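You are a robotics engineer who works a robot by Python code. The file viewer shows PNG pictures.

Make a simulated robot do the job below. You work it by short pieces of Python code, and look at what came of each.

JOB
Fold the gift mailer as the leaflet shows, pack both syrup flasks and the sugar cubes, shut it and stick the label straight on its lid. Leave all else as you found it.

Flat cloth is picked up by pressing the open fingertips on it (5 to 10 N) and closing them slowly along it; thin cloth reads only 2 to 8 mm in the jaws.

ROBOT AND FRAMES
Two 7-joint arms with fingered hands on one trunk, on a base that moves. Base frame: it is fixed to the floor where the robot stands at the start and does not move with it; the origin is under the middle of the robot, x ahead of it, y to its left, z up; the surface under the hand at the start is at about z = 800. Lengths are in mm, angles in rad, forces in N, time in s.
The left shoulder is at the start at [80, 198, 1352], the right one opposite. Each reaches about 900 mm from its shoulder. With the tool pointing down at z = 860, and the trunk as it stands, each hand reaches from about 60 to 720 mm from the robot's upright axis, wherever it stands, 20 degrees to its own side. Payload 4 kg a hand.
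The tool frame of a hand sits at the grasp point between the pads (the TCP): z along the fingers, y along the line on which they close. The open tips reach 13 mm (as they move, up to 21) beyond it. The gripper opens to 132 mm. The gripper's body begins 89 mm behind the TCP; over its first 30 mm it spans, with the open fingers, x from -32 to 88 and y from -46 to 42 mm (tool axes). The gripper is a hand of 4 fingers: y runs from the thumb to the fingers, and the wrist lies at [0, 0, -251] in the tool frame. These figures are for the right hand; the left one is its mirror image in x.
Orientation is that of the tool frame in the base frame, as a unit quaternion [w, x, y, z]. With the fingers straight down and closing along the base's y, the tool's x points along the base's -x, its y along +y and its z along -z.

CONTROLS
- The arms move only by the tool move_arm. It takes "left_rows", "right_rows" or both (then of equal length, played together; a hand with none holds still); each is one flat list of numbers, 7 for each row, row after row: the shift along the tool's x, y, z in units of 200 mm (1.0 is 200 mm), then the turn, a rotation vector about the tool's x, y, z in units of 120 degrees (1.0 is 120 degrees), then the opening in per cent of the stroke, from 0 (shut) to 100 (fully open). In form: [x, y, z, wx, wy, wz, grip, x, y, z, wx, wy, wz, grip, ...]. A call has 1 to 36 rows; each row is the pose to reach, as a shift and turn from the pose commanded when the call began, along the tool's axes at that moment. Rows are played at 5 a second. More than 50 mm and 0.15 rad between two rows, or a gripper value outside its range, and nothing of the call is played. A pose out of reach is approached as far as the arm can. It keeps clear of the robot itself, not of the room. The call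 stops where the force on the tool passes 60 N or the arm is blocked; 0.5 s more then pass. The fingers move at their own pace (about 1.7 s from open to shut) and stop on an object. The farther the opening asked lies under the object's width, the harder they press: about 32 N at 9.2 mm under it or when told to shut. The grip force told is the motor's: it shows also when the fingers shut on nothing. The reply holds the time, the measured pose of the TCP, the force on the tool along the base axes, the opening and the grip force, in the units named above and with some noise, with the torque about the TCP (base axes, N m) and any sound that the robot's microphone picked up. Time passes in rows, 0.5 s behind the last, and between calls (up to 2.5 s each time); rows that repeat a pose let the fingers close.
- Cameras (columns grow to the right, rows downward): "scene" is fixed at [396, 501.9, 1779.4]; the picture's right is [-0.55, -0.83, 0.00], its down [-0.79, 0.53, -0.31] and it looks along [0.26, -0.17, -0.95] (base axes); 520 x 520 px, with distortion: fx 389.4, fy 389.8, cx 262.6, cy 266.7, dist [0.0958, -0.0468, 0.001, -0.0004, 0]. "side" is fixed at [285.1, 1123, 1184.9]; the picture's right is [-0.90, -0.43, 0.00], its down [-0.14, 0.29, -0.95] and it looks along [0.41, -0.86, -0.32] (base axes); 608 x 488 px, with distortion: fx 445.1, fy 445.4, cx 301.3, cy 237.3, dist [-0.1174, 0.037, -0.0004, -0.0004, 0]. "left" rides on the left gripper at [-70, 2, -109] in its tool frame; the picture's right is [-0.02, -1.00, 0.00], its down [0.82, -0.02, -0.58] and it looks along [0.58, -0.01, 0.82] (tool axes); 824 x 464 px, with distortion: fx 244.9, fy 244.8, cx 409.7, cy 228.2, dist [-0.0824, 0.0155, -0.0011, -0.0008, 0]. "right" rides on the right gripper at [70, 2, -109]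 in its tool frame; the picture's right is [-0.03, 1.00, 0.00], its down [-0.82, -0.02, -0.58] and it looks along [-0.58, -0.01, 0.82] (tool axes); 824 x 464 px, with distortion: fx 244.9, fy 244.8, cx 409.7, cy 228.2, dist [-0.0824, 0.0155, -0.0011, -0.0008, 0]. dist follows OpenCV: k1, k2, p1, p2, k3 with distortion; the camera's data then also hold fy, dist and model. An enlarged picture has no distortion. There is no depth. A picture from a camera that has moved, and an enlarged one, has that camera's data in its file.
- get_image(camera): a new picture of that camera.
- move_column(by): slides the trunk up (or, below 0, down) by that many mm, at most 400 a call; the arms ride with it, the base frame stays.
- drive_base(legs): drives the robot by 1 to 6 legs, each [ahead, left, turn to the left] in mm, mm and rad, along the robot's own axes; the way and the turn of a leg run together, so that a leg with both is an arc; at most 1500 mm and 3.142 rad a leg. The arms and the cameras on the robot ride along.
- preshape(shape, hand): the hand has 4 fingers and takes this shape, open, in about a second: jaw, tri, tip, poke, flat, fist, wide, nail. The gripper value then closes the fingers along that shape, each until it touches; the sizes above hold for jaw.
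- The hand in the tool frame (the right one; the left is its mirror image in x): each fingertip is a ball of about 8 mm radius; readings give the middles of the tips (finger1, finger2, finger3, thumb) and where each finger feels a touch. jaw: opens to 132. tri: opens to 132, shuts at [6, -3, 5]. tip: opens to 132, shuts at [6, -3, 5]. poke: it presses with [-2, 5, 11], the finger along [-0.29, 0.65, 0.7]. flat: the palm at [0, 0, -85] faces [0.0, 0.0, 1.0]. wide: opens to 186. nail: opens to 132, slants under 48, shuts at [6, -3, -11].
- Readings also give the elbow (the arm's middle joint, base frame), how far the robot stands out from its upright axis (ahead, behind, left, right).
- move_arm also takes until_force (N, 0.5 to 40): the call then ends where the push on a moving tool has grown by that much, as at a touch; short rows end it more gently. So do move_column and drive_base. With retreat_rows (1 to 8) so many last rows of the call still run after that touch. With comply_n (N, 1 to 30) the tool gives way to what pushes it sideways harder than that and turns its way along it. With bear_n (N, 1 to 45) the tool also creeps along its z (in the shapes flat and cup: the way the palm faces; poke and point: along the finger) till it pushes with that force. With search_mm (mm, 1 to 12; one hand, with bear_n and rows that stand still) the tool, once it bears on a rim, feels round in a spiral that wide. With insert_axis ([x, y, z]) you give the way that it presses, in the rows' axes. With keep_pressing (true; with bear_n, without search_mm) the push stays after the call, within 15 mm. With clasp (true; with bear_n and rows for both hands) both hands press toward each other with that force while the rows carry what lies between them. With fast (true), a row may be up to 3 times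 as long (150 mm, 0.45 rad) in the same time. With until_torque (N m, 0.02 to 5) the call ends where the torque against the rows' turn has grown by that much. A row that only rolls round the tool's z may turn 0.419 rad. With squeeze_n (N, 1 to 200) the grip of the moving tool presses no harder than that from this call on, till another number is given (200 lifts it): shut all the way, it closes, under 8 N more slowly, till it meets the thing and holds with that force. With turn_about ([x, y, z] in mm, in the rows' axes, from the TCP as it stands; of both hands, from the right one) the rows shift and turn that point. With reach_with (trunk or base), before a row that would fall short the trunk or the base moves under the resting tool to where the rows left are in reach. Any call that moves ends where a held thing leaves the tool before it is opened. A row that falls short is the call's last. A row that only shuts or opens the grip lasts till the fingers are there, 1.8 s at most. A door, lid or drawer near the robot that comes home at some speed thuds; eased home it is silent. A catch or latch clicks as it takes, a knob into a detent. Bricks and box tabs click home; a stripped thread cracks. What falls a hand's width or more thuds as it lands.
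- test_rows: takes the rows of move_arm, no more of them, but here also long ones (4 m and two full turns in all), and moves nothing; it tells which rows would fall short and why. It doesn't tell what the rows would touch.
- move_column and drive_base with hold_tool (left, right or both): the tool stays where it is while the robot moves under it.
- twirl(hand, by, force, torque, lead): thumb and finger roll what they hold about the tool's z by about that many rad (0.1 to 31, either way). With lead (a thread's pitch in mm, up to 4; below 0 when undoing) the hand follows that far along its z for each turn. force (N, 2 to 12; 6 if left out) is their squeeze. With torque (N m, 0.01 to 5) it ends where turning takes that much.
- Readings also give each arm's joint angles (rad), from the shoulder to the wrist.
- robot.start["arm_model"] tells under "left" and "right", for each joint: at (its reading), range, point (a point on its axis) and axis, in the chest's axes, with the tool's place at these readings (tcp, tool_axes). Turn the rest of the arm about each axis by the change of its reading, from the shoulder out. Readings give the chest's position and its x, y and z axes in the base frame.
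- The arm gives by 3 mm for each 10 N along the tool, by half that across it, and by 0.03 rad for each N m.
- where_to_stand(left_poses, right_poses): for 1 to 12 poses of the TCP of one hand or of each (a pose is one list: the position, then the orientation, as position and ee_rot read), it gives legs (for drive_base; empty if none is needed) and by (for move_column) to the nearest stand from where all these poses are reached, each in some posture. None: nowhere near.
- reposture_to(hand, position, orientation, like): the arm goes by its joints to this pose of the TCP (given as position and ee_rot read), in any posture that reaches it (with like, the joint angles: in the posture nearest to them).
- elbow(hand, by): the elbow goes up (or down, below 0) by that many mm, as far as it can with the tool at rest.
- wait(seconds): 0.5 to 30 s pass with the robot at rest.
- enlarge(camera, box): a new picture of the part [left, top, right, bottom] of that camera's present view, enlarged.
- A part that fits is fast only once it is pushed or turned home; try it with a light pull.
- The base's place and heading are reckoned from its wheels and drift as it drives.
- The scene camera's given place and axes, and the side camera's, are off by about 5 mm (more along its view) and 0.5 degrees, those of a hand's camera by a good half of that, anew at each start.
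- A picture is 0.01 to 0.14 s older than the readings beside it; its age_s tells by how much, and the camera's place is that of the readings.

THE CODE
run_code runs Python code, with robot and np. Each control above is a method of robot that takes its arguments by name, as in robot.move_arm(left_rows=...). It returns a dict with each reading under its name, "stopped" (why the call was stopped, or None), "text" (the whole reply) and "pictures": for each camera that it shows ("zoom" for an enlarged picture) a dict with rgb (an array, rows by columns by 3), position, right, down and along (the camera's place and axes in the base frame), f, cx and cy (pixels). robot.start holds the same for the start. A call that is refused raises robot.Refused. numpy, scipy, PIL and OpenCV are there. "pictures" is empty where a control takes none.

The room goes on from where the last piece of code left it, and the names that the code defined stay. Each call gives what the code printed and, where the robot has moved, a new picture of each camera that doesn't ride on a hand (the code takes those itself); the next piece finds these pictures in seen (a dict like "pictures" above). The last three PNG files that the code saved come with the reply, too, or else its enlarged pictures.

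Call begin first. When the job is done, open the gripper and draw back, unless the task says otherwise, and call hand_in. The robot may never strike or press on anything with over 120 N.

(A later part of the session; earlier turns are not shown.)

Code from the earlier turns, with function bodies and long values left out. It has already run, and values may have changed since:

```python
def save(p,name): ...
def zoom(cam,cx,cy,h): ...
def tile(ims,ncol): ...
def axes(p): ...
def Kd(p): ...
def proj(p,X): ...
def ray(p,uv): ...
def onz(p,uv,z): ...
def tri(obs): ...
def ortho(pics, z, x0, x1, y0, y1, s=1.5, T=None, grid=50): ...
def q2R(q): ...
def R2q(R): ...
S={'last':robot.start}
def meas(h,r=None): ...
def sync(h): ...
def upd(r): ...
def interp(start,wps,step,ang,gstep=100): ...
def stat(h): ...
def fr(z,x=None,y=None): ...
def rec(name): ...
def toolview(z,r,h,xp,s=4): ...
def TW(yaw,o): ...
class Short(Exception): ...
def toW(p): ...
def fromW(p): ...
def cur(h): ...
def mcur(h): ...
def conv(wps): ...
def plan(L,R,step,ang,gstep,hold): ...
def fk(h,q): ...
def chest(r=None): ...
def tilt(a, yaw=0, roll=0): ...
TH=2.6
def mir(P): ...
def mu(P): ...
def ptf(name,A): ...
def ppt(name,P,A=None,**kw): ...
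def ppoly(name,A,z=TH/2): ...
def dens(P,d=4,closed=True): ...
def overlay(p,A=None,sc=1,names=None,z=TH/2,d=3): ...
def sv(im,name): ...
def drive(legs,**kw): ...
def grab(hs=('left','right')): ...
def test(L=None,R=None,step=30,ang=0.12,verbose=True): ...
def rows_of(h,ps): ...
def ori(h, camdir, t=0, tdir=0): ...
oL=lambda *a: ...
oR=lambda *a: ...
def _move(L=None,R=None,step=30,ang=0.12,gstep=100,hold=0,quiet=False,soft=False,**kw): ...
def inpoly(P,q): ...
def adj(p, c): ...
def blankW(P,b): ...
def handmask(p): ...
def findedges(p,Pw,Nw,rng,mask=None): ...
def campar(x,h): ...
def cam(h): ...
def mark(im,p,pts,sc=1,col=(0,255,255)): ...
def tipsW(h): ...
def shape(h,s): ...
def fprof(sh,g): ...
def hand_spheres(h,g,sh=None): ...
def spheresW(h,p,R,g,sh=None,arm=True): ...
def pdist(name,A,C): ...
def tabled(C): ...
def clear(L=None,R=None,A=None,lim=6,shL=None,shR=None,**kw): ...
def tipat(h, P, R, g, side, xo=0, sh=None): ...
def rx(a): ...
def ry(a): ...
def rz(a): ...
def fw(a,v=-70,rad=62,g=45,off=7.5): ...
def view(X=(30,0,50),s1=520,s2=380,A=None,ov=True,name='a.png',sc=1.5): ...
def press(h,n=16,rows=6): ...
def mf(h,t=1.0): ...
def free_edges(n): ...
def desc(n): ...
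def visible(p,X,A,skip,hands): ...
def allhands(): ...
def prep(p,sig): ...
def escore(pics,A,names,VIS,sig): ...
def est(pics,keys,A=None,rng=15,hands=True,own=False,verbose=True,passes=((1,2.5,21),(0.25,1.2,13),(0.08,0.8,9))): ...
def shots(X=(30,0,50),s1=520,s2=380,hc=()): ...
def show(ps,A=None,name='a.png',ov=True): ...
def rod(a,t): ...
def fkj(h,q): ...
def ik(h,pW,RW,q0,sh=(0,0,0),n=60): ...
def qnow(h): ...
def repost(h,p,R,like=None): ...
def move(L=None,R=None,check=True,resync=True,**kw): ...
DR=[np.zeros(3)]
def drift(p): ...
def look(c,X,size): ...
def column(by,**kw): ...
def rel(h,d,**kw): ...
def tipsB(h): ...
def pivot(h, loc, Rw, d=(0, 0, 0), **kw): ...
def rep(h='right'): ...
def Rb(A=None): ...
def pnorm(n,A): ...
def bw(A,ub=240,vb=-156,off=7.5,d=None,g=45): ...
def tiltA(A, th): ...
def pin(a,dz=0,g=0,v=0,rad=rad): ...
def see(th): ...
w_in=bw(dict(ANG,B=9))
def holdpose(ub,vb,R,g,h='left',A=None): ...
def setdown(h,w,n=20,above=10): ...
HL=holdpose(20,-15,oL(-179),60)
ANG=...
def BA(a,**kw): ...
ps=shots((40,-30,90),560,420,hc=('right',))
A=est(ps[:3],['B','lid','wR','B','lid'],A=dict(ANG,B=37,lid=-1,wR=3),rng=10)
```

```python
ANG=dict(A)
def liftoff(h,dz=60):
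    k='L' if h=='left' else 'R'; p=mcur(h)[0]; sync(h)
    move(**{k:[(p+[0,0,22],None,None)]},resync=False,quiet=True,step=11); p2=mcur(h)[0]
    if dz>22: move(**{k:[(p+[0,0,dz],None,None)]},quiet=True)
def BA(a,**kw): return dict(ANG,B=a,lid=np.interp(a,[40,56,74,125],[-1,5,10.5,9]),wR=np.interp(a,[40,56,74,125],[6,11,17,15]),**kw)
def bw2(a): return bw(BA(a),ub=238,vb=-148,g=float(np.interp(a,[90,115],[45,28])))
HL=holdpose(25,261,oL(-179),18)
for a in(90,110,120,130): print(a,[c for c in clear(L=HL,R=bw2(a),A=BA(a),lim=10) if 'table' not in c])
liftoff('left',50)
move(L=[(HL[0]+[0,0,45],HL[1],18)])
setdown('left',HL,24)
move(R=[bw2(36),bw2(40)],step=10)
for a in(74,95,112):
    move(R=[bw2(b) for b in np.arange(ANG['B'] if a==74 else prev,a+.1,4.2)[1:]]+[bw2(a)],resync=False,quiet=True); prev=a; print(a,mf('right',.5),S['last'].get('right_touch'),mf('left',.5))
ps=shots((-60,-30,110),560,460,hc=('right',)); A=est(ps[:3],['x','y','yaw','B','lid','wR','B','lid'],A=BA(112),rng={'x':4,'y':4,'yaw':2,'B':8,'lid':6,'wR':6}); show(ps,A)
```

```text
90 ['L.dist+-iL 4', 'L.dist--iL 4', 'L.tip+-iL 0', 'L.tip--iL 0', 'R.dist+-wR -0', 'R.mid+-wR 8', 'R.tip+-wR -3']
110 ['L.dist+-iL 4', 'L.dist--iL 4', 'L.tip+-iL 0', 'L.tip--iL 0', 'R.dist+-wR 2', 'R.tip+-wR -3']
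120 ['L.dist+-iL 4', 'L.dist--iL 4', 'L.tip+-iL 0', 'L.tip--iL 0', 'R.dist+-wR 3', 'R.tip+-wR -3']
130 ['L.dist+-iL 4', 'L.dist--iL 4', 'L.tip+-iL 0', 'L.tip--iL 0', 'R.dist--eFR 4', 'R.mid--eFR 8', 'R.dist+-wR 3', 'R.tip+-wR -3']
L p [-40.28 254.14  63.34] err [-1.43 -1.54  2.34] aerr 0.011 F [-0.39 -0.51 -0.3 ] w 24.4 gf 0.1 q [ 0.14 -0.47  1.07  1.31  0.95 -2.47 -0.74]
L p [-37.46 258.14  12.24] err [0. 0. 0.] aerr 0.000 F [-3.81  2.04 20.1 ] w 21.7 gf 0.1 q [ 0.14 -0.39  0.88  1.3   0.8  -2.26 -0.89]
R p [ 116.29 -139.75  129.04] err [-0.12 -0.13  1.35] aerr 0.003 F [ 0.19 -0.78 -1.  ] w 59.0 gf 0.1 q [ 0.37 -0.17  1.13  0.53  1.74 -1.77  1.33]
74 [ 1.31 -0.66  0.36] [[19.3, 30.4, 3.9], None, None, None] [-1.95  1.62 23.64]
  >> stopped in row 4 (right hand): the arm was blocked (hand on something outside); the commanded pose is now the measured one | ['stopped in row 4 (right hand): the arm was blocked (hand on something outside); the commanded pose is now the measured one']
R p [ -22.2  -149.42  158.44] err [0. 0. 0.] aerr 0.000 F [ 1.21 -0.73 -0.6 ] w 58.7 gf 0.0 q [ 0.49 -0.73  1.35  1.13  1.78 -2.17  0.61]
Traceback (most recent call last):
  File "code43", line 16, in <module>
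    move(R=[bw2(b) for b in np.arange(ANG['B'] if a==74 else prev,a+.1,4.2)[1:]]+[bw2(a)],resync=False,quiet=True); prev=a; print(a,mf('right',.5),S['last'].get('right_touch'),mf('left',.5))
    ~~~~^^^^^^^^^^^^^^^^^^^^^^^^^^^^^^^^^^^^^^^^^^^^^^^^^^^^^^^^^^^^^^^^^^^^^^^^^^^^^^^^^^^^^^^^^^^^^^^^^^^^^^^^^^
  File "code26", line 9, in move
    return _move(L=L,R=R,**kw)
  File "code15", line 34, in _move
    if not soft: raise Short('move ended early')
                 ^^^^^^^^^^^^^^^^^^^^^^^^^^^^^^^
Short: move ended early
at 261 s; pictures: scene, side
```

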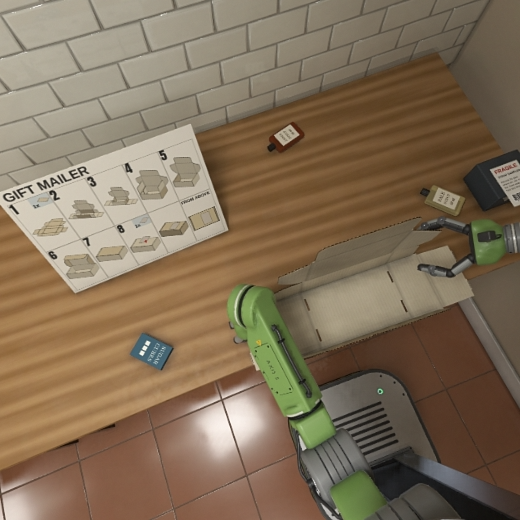

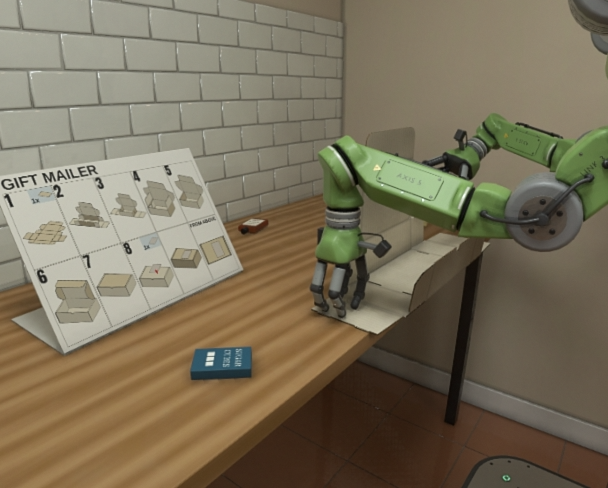

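```python
print(S['last']['text'][-900:])
drive([[-100,0,0]],hold_tool='both'); stat('left');stat('right'); print(S['last'].get('left_still pressing with'))
ps=shots((-60,-30,110),560,460,hc=('right','left'))
rg={'x':6,'y':4,'yaw':2,'B':8,'lid':6,'wR':6}
A=est(ps[:2],['x','y','yaw','B','lid','wR','B','lid'],A=BA(85),rng=rg); A2=est(ps[2:],['x','y','yaw'],A=A,rng=rg); show(ps,A)
```

```text
445.0, 31.9, 960.3]
right_ee_rot: [-0.163, 0.727, 0.487, 0.455]
right_contact_force: [1.0, -1.0, -0.6]
right_torque: [0.01, 0.01, -0.02]
right_width: 58.7
right_grip_force: 0.0
right_shape: jaw
right_fingertips: [[17.8, 37.0, 4.5], [-18.7, 38.9, 5.1], [-18.2, -36.8, 4.2], [18.3, -37.4, 5.2]]
right_touch: [[19.0, 30.3, 3.6], -, -, -]
right_joint angles: [0.494, -0.735, 1.353, 1.126, 1.785, -2.175, 0.609]
right_elbow: [93.8, 66.5, 1076.5]
right joints allow a turn about the tool's z of: [0.0, -4.014]
trunk travel left (down, up): [-728.0, 112.0]
robot x, y, heading: [50.8, 282.8, -0.244]
stands out: [498.0, 275.0, 311.0, 401.0]
chest position: [51.7, 288.2, 1319.2]
chest axes: [[0.9706, -0.2408, 0.0007], [0.2408, 0.9706, 0.0013], [-0.001, -0.0011, 1.0]]
stops so far: 2
stopped in row 4 (right hand): the arm was blocked (hand on something outside); the commanded pose is now the measured one
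base [-565.85    2.93] 0.05523823978174924 None []
L p [-35.69 253.95  14.04] err [0. 0. 0.] aerr 0.000 F [-2.23  0.68 23.7 ] w 24.5 gf 0.1 q [ 0.12  0.03  0.73  0.97  0.75 -2.15 -0.93]
R p [ -21.26 -150.31  157.44] err [0. 0. 0.] aerr 0.000 F [ 1.21 -0.73 -0.2 ] w 58.8 gf 0.1 q [ 0.38 -0.29  1.19  0.84  1.68 -2.02  0.57]
24
est {'x': -66.7, 'y': -4.6, 'yaw': -1.0, 'B': 82.3, 'lid': 9.9, 'wR': 15.9}
est {'x': -67.8, 'y': -4.8, 'yaw': -1.1}
at 264 s; pictures: scene, side, a.png
```

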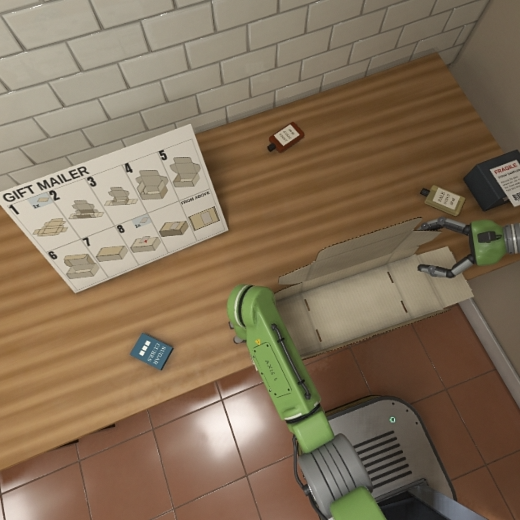

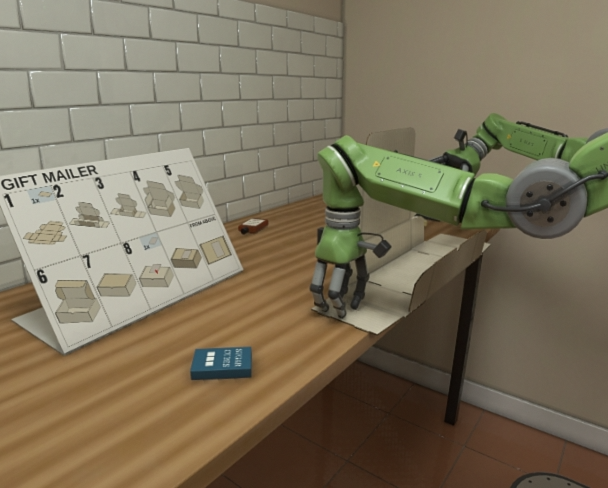

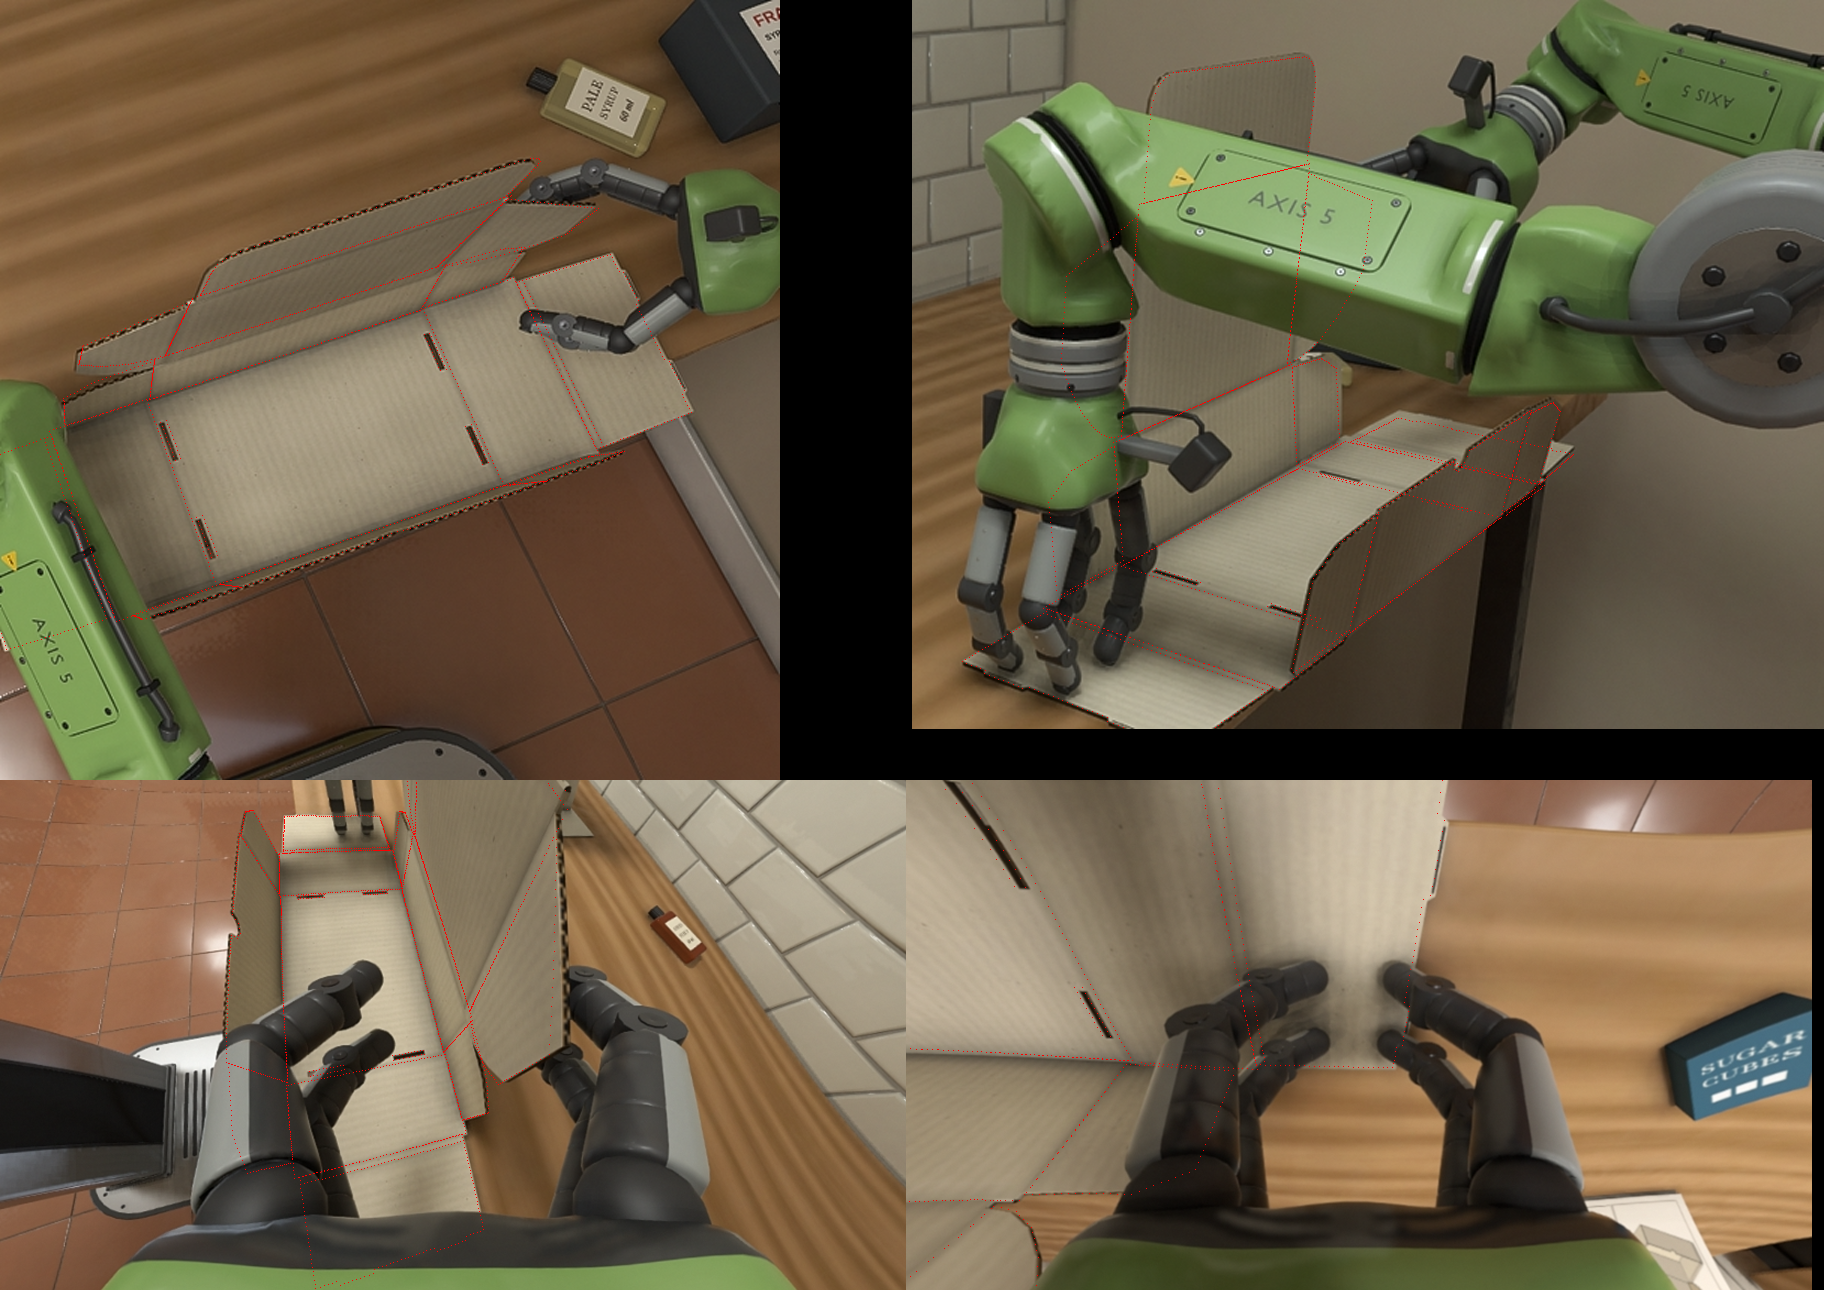

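```python
DR[0]=DR[0]+[-0.7,0,0]
for k_ in('x','y','yaw'): ANG[k_]=(A[k_]+A2[k_])/2
move(R=[bw2(b) for b in np.arange(88,112.1,4)],resync=False); print(mf('right',1),mf('left',.5))
ps=shots((-60,-30,110),560,460,hc=('right',)); A=est(ps,['x','y','yaw','B','lid','wR','B','lid'],A=BA(111),rng=rg); show(ps,A)
def unload(a0,n=5):
    return [bw(dict(ANG,B=a0-36*t,lid=9-11*t,wR=15-10*t),ub=238,vb=-148,g=float(np.interp(a0-36*t,[90,115],[45,28]))) for t in np.linspace(0,1,9)[1:]]
move(R=unload(112),resync=False); print(mf('right',1),S['last'].get('right_touch'))
ps=shots((-60,-30,110),560,460,hc=('right',)); A=est(ps,['B','lid','wR','B','lid'],A=dict(A,B=80,lid=0,wR=6),rng=rg); show(ps,A,'b.png')
```

```text
R p [ -93.87 -159.18  134.64] err [-1.33  0.27  0.03] aerr 0.005 F [2.21 0.24 0.3 ] w 40.5 gf 0.1 q [ 0.44 -0.5   1.22  1.03  1.73 -2.21  0.24]
[1.14 0.13 0.26] [-2.41  0.66 24.24]
est {'x': -67.7, 'y': -3.0, 'yaw': -1.1, 'B': 113.7, 'lid': 8.8, 'wR': 12.9}
R p [  18.28 -141.88  159.94] err [ 0.08  1.53 -0.36] aerr 0.008 F [-0.46  0.19  0.5 ] w 59.7 gf 0.0 q [ 0.35 -0.16  1.15  0.67  1.67 -1.89  0.79]
[-0.07 -0.04  0.05] None
est {'B': 78.1, 'lid': -0.4, 'wR': 8.0}
at 271 s; pictures: scene, side, a.png, b.png
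```

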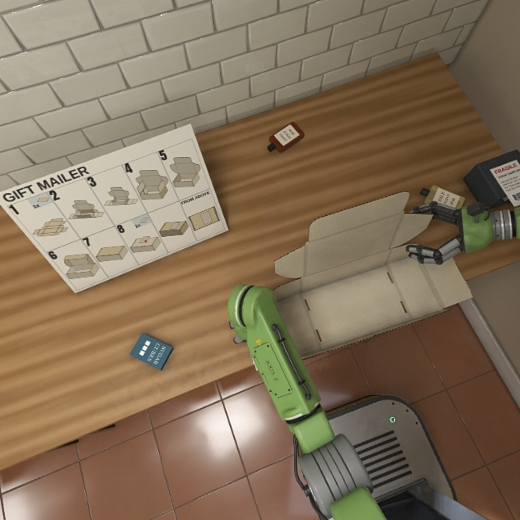

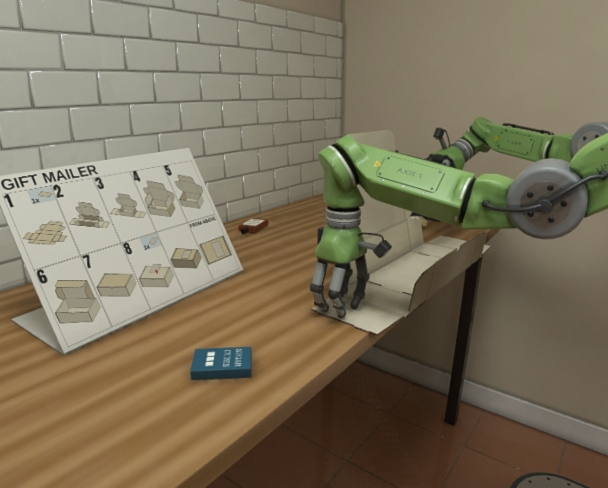

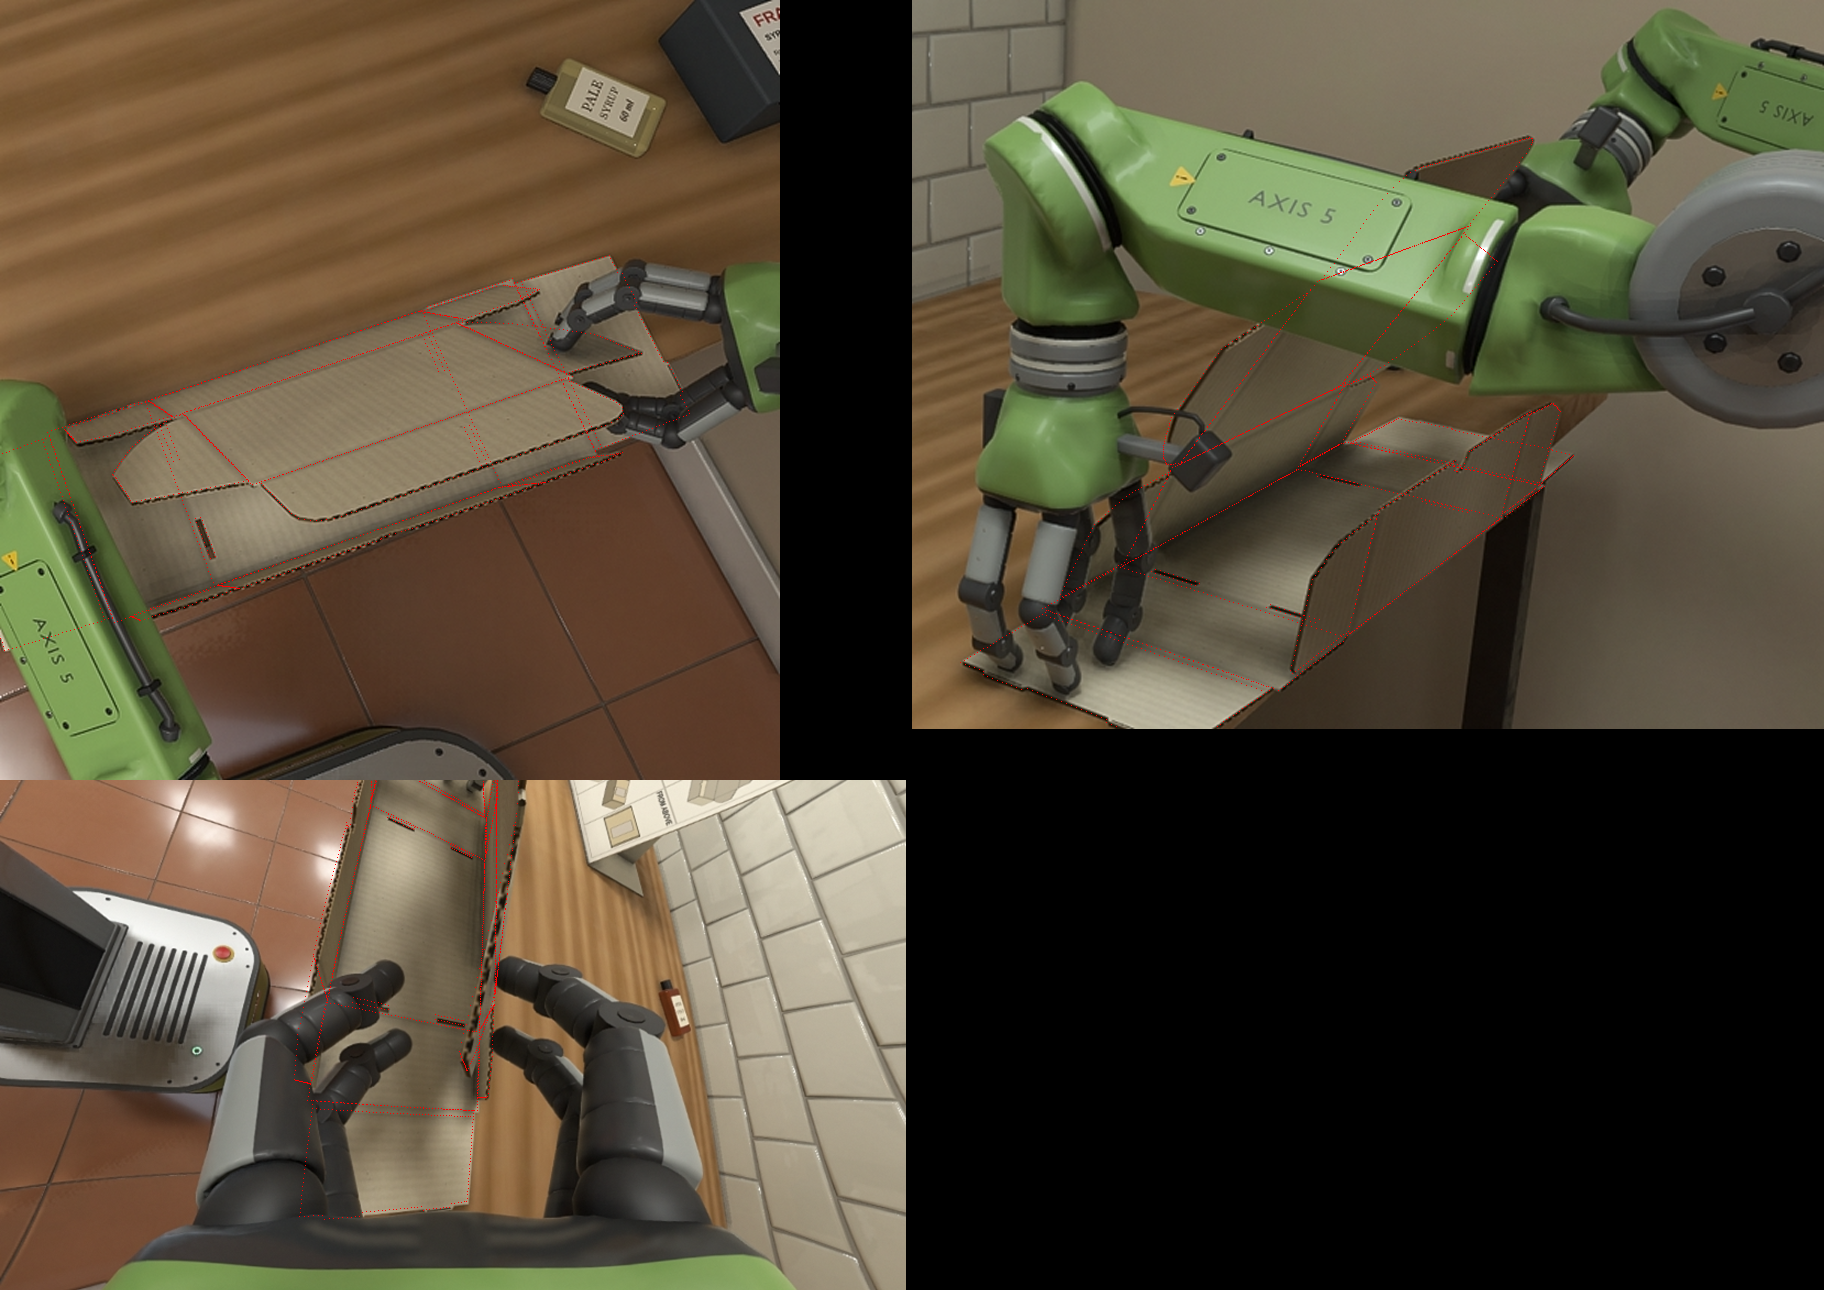

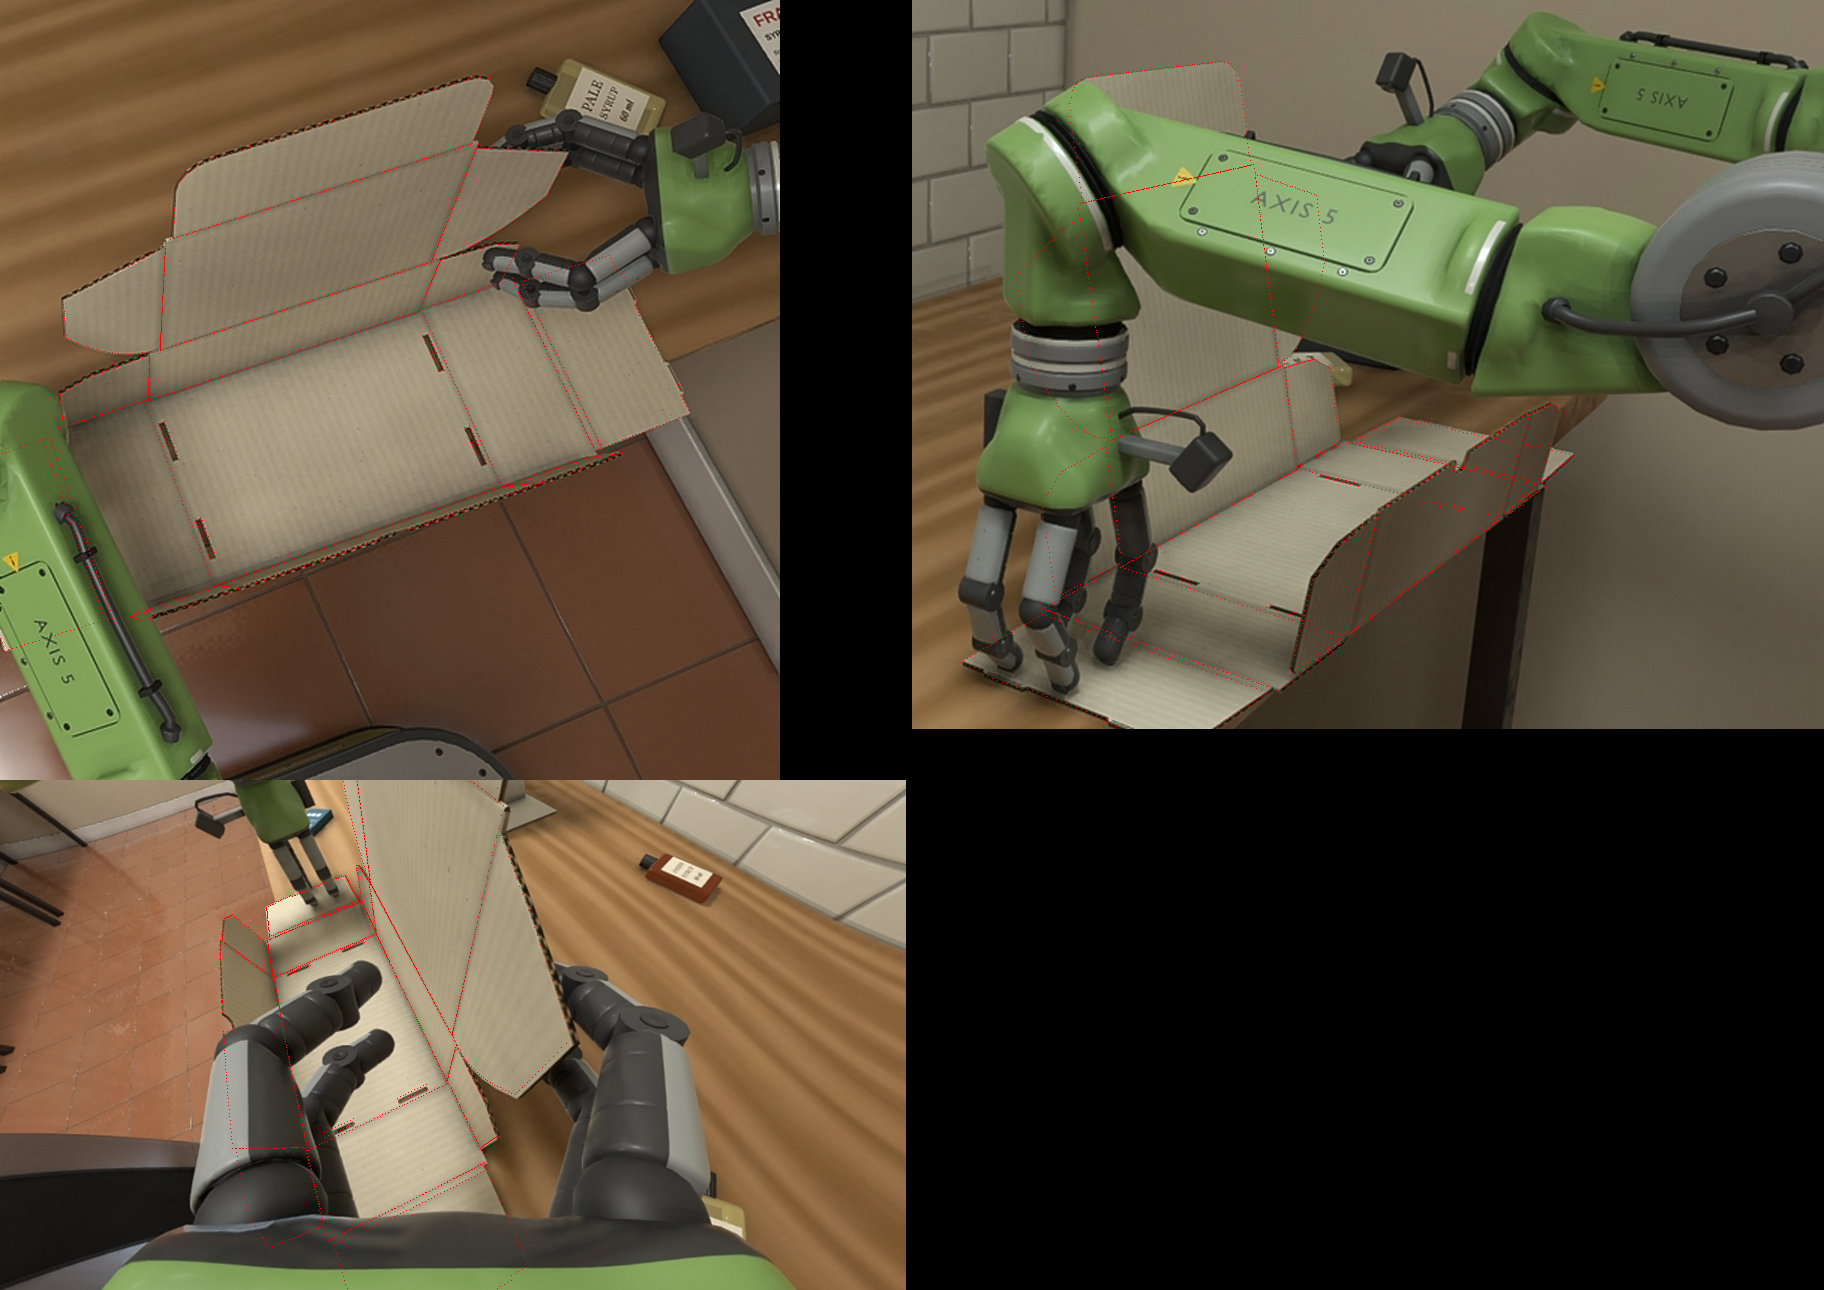

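```python
for k_ in('x','y','yaw'): ANG[k_]=A[k_]
ANG['wR']=8
move(R=[bw2(b) for b in list(np.arange(76,121,4))+[121.5]],resync=False); print(mf('right',1.5))
ps=shots((-60,-30,110),560,460,hc=('right',)); A=est(ps,['B','lid','wR','B','lid'],A=dict(BA(123),wR=13),rng=6)
move(R=unload(121.5),resync=False); print(mf('right',1),S['last'].get('right_touch'))
ps=shots((-60,-30,110),560,460,hc=('right',)); A=est(ps,['x','y','yaw','B','lid','wR','B','lid','F'],A=dict(A,B=89,lid=0,wR=8),rng=dict(rg,F=5)); show(ps,A)
```

```text
R p [-111.33 -159.01  121.44] err [1.13 0.88 1.21] aerr 0.001 F [ 1.12 -1.16 -0.3 ] w 37.5 gf 0.1 q [ 0.45 -0.56  1.22  1.07  1.72 -2.24  0.12]
[ 0.93 -0.02  0.39]
est {'B': 122.4, 'lid': 9.1, 'wR': 10.7}
R p [  -8.23 -143.86  160.34] err [ 1.43  0.61 -0.15] aerr 0.003 F [ 0.68 -0.65 -0.3 ] w 58.0 gf 0.0 q [ 0.36 -0.28  1.22  0.77  1.67 -1.95  0.67]
[-0.07  0.21  0.28] None
est {'x': -67.5, 'y': -3.5, 'yaw': -1.3, 'B': 93.5, 'lid': 0.0, 'wR': 7.7, 'F': 83.0}
at 279 s; pictures: scene, side, a.png
```

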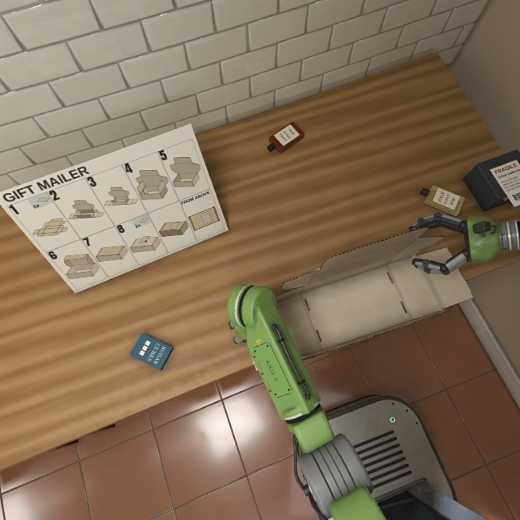

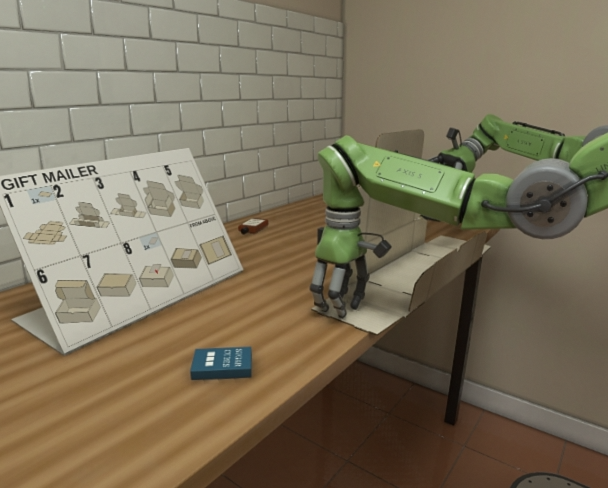

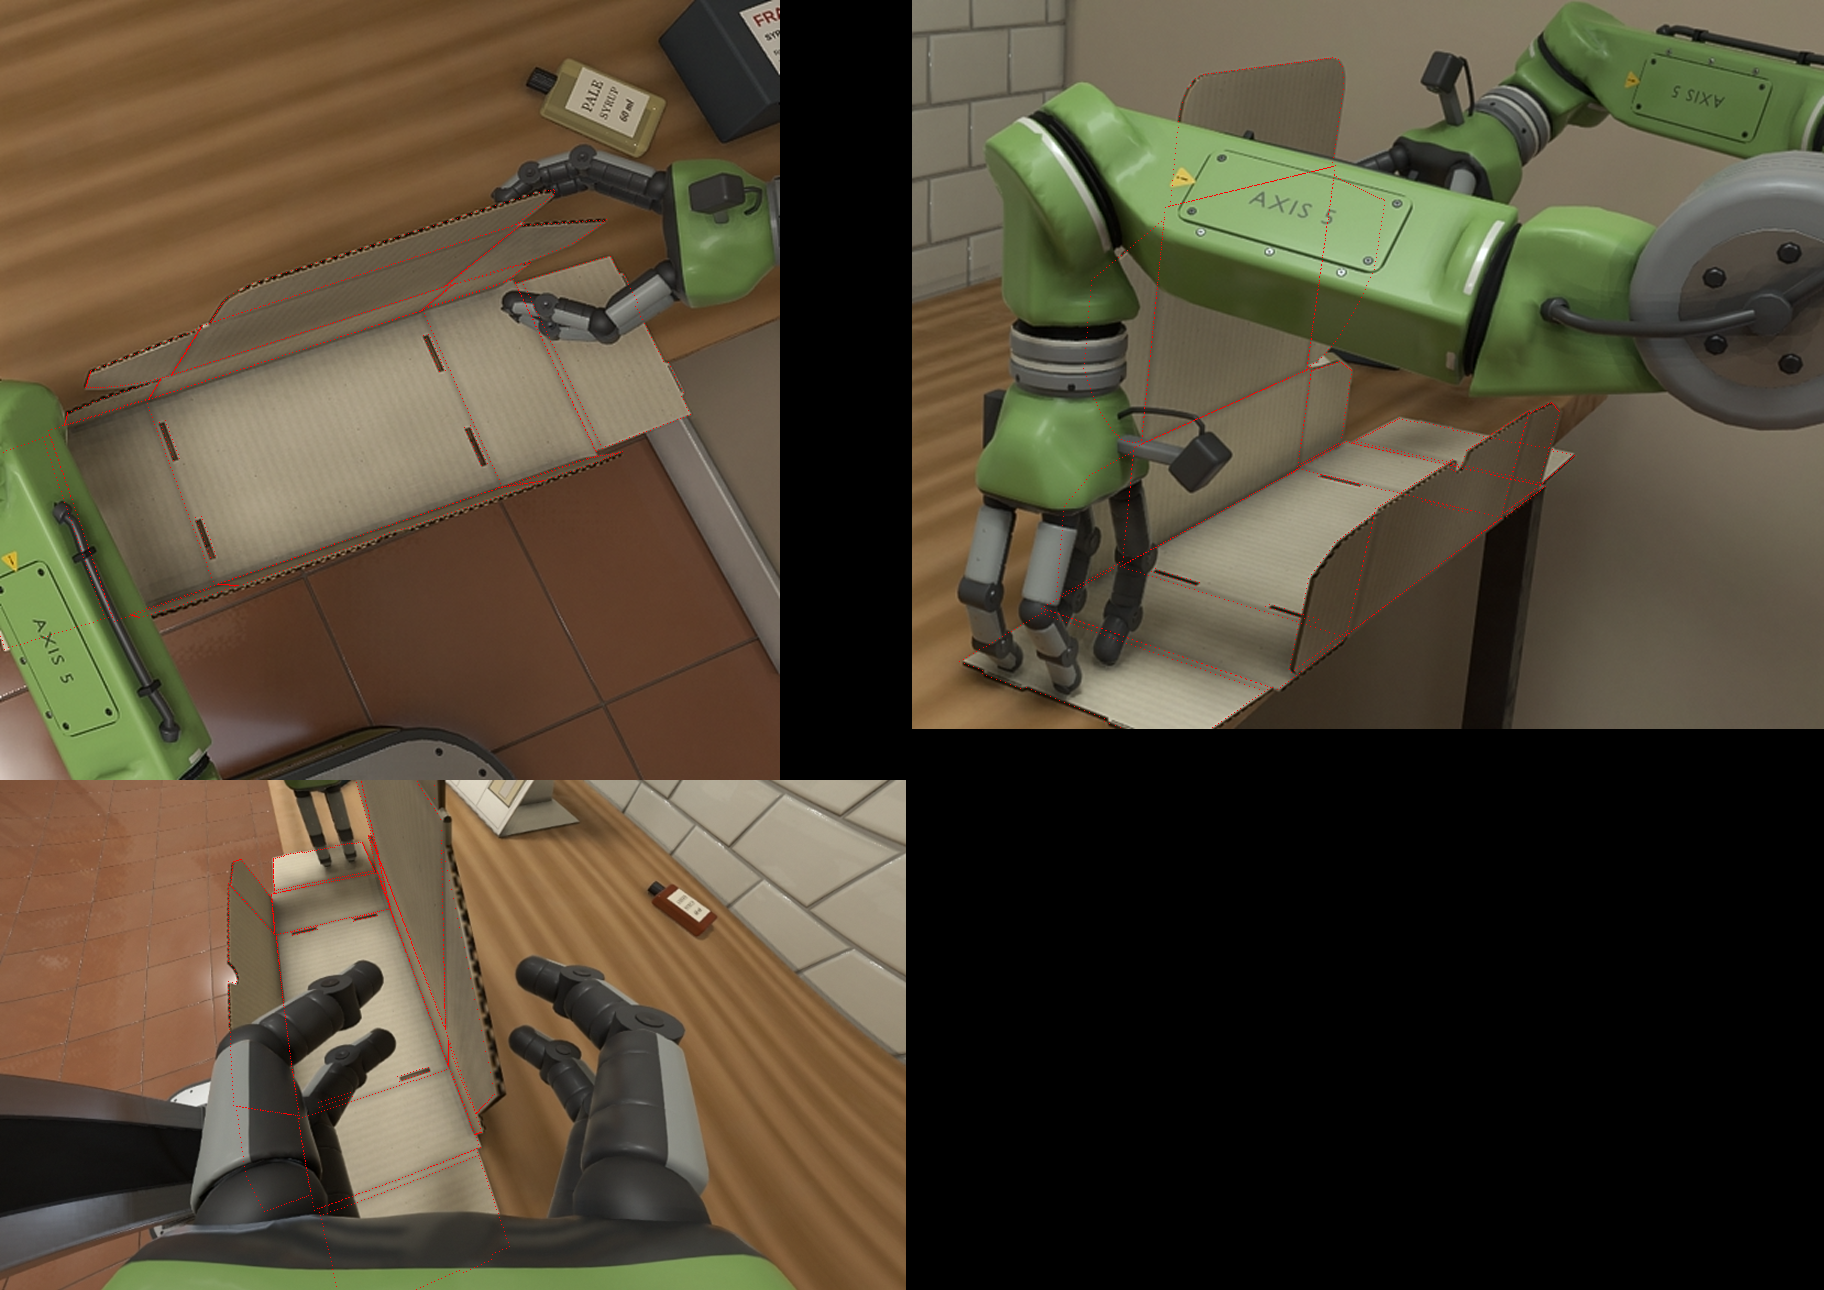

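```python
ANG=dict(A)
def bwback(a,l,w,g=45):
    A=dict(ANG,B=a,lid=l,wR=w); p,R,_=bw(A,g=g); P=ppt('wR',[238,-148,TH+7.5],A); return (tipat('right',P,R,g,-1),R,g)
def nudge(aim):
    seq=[bwback(ANG['B']+2,1,9)]+[bwback(ANG['B']+(aim-ANG['B'])*t,-(ANG['B']-aim)*0.25*t,8-(ANG['B']-aim)*0.3*t) for t in(0.25,.5,.75,1)]
    move(R=seq,step=15,quiet=True); print(mf('right',1),S['last'].get('right_touch'))
    ps=shots((-40,-30,110),560,460,hc=('right',)); est(ps,['B','lid','wR','B','lid'],A=dict(ANG,B=aim,lid=-3,wR=4),rng=6)
    move(R=seq[::-1][1:]+[bwback(ANG['B']+6,2,10)],step=10,quiet=True); mf('right',1)
    ps=shots((-40,-30,110),560,460,hc=('right',)); return est(ps,['B','lid','wR','B','lid'],A=dict(ANG,B=ANG['B']-2),rng=6),ps
ANG,ps=nudge(80)
if ANG['B']>91.3: ANG,ps=nudge(73)
show(ps)
```

```text
[-0.18 -0.07  0.2 ] None
est {'B': 81.2, 'lid': -3.6, 'wR': 2.0}
est {'B': 85.6, 'lid': 0.0, 'wR': 7.3}
at 285 s; pictures: scene, side, a.png
```

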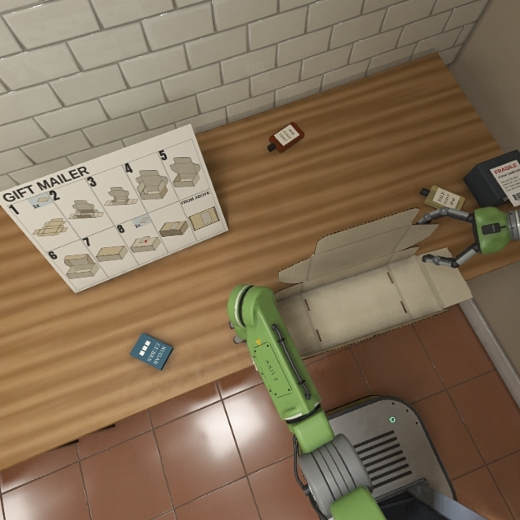

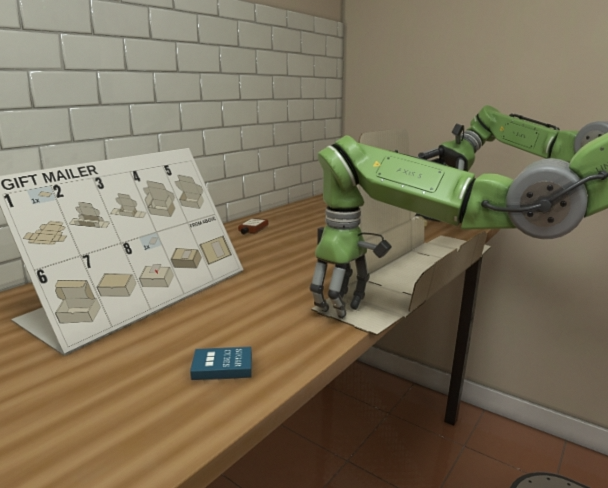

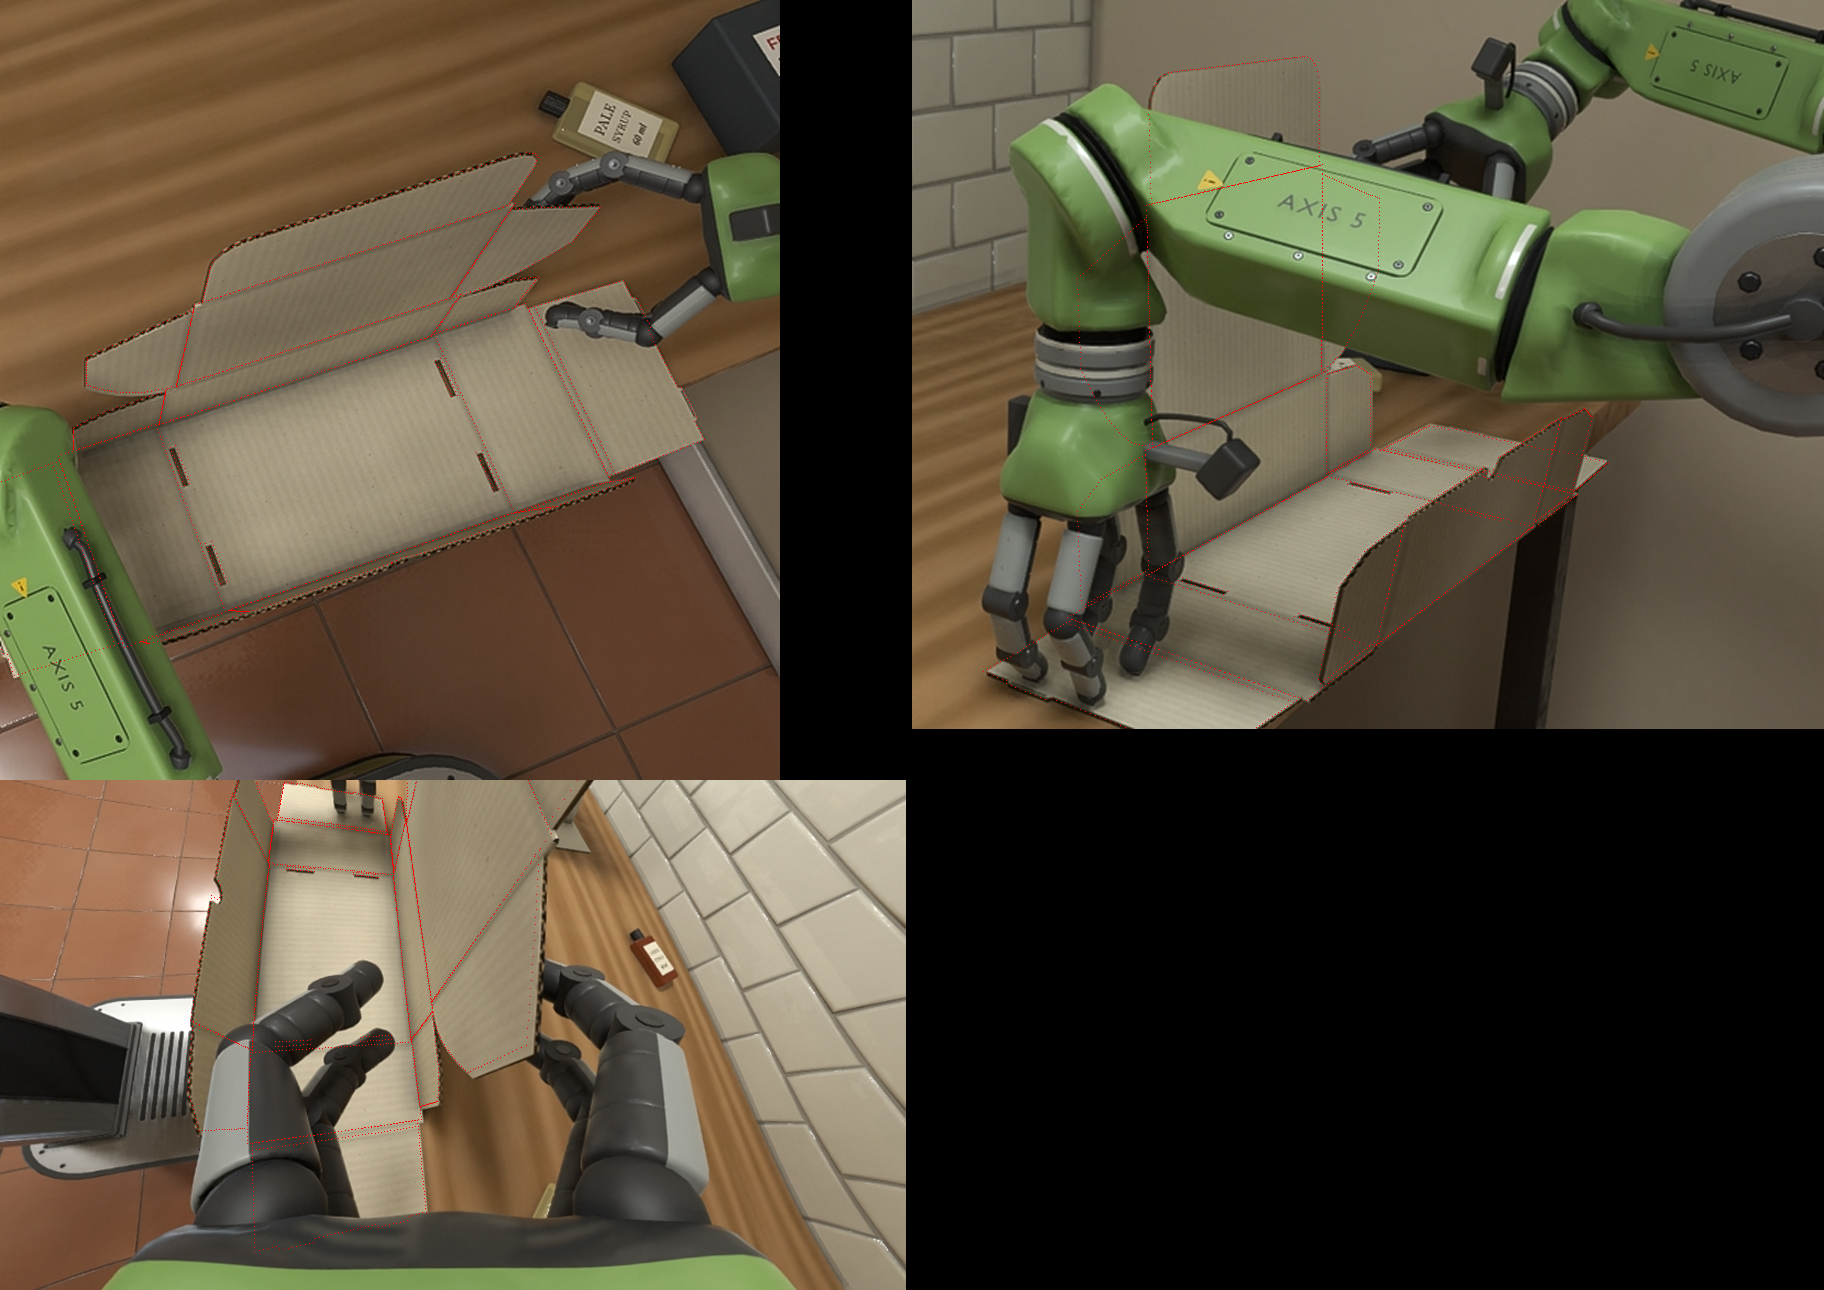

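```python
def bwf(a,l,w): return bw(dict(ANG,B=a,lid=l,wR=w),ub=238,vb=-148)
move(R=[bwf(84,0,7),bwf(87,1,9),bwf(90,2,10)],step=6); mf('right',1)
move(R=[bwf(84,-1,6)],step=10); 
p,R,g=cur('right'); move(R=[(p-R.apply([0,0,70]),None,None)])
ps=shots((-40,-30,110),560,460,hc=('right',)); ANG=est(ps,['B','lid','wR','B','lid','eBR','eBL','eFR','eFL','wL','T'],A=dict(ANG,B=89),rng=6); show(ps)
```

```text
R p [ -32.75 -145.56  158.84] err [-0.91  2.7   1.  ] aerr 0.004 F [0.49 0.12 0.3 ] w 58.4 gf 0.0 q [ 0.38 -0.37  1.26  0.84  1.67 -2.    0.57]
R p [  -6.8  -146.7   159.04] err [ 0.93 -1.59 -1.47] aerr 0.005 F [-0.22  0.46  0.4 ] w 58.4 gf 0.1 q [ 0.37 -0.28  1.22  0.75  1.67 -1.94  0.67]
R p [ -32.64 -200.88  197.54] err [-0.69 -0.6   1.4 ] aerr 0.003 F [-0.39 -0.1   0.5 ] w 58.4 gf 0.0 q [ 0.51 -0.31  1.35  0.72  1.82 -2.18  0.78]
est {'B': 92.7, 'lid': 0.3, 'wR': 4.4, 'eBR': 0.4, 'eBL': -3.9, 'eFR': -1.2, 'eFL': -1.7, 'wL': 1.4, 'T': -0.7}
at 291 s; pictures: scene, side, a.png
```

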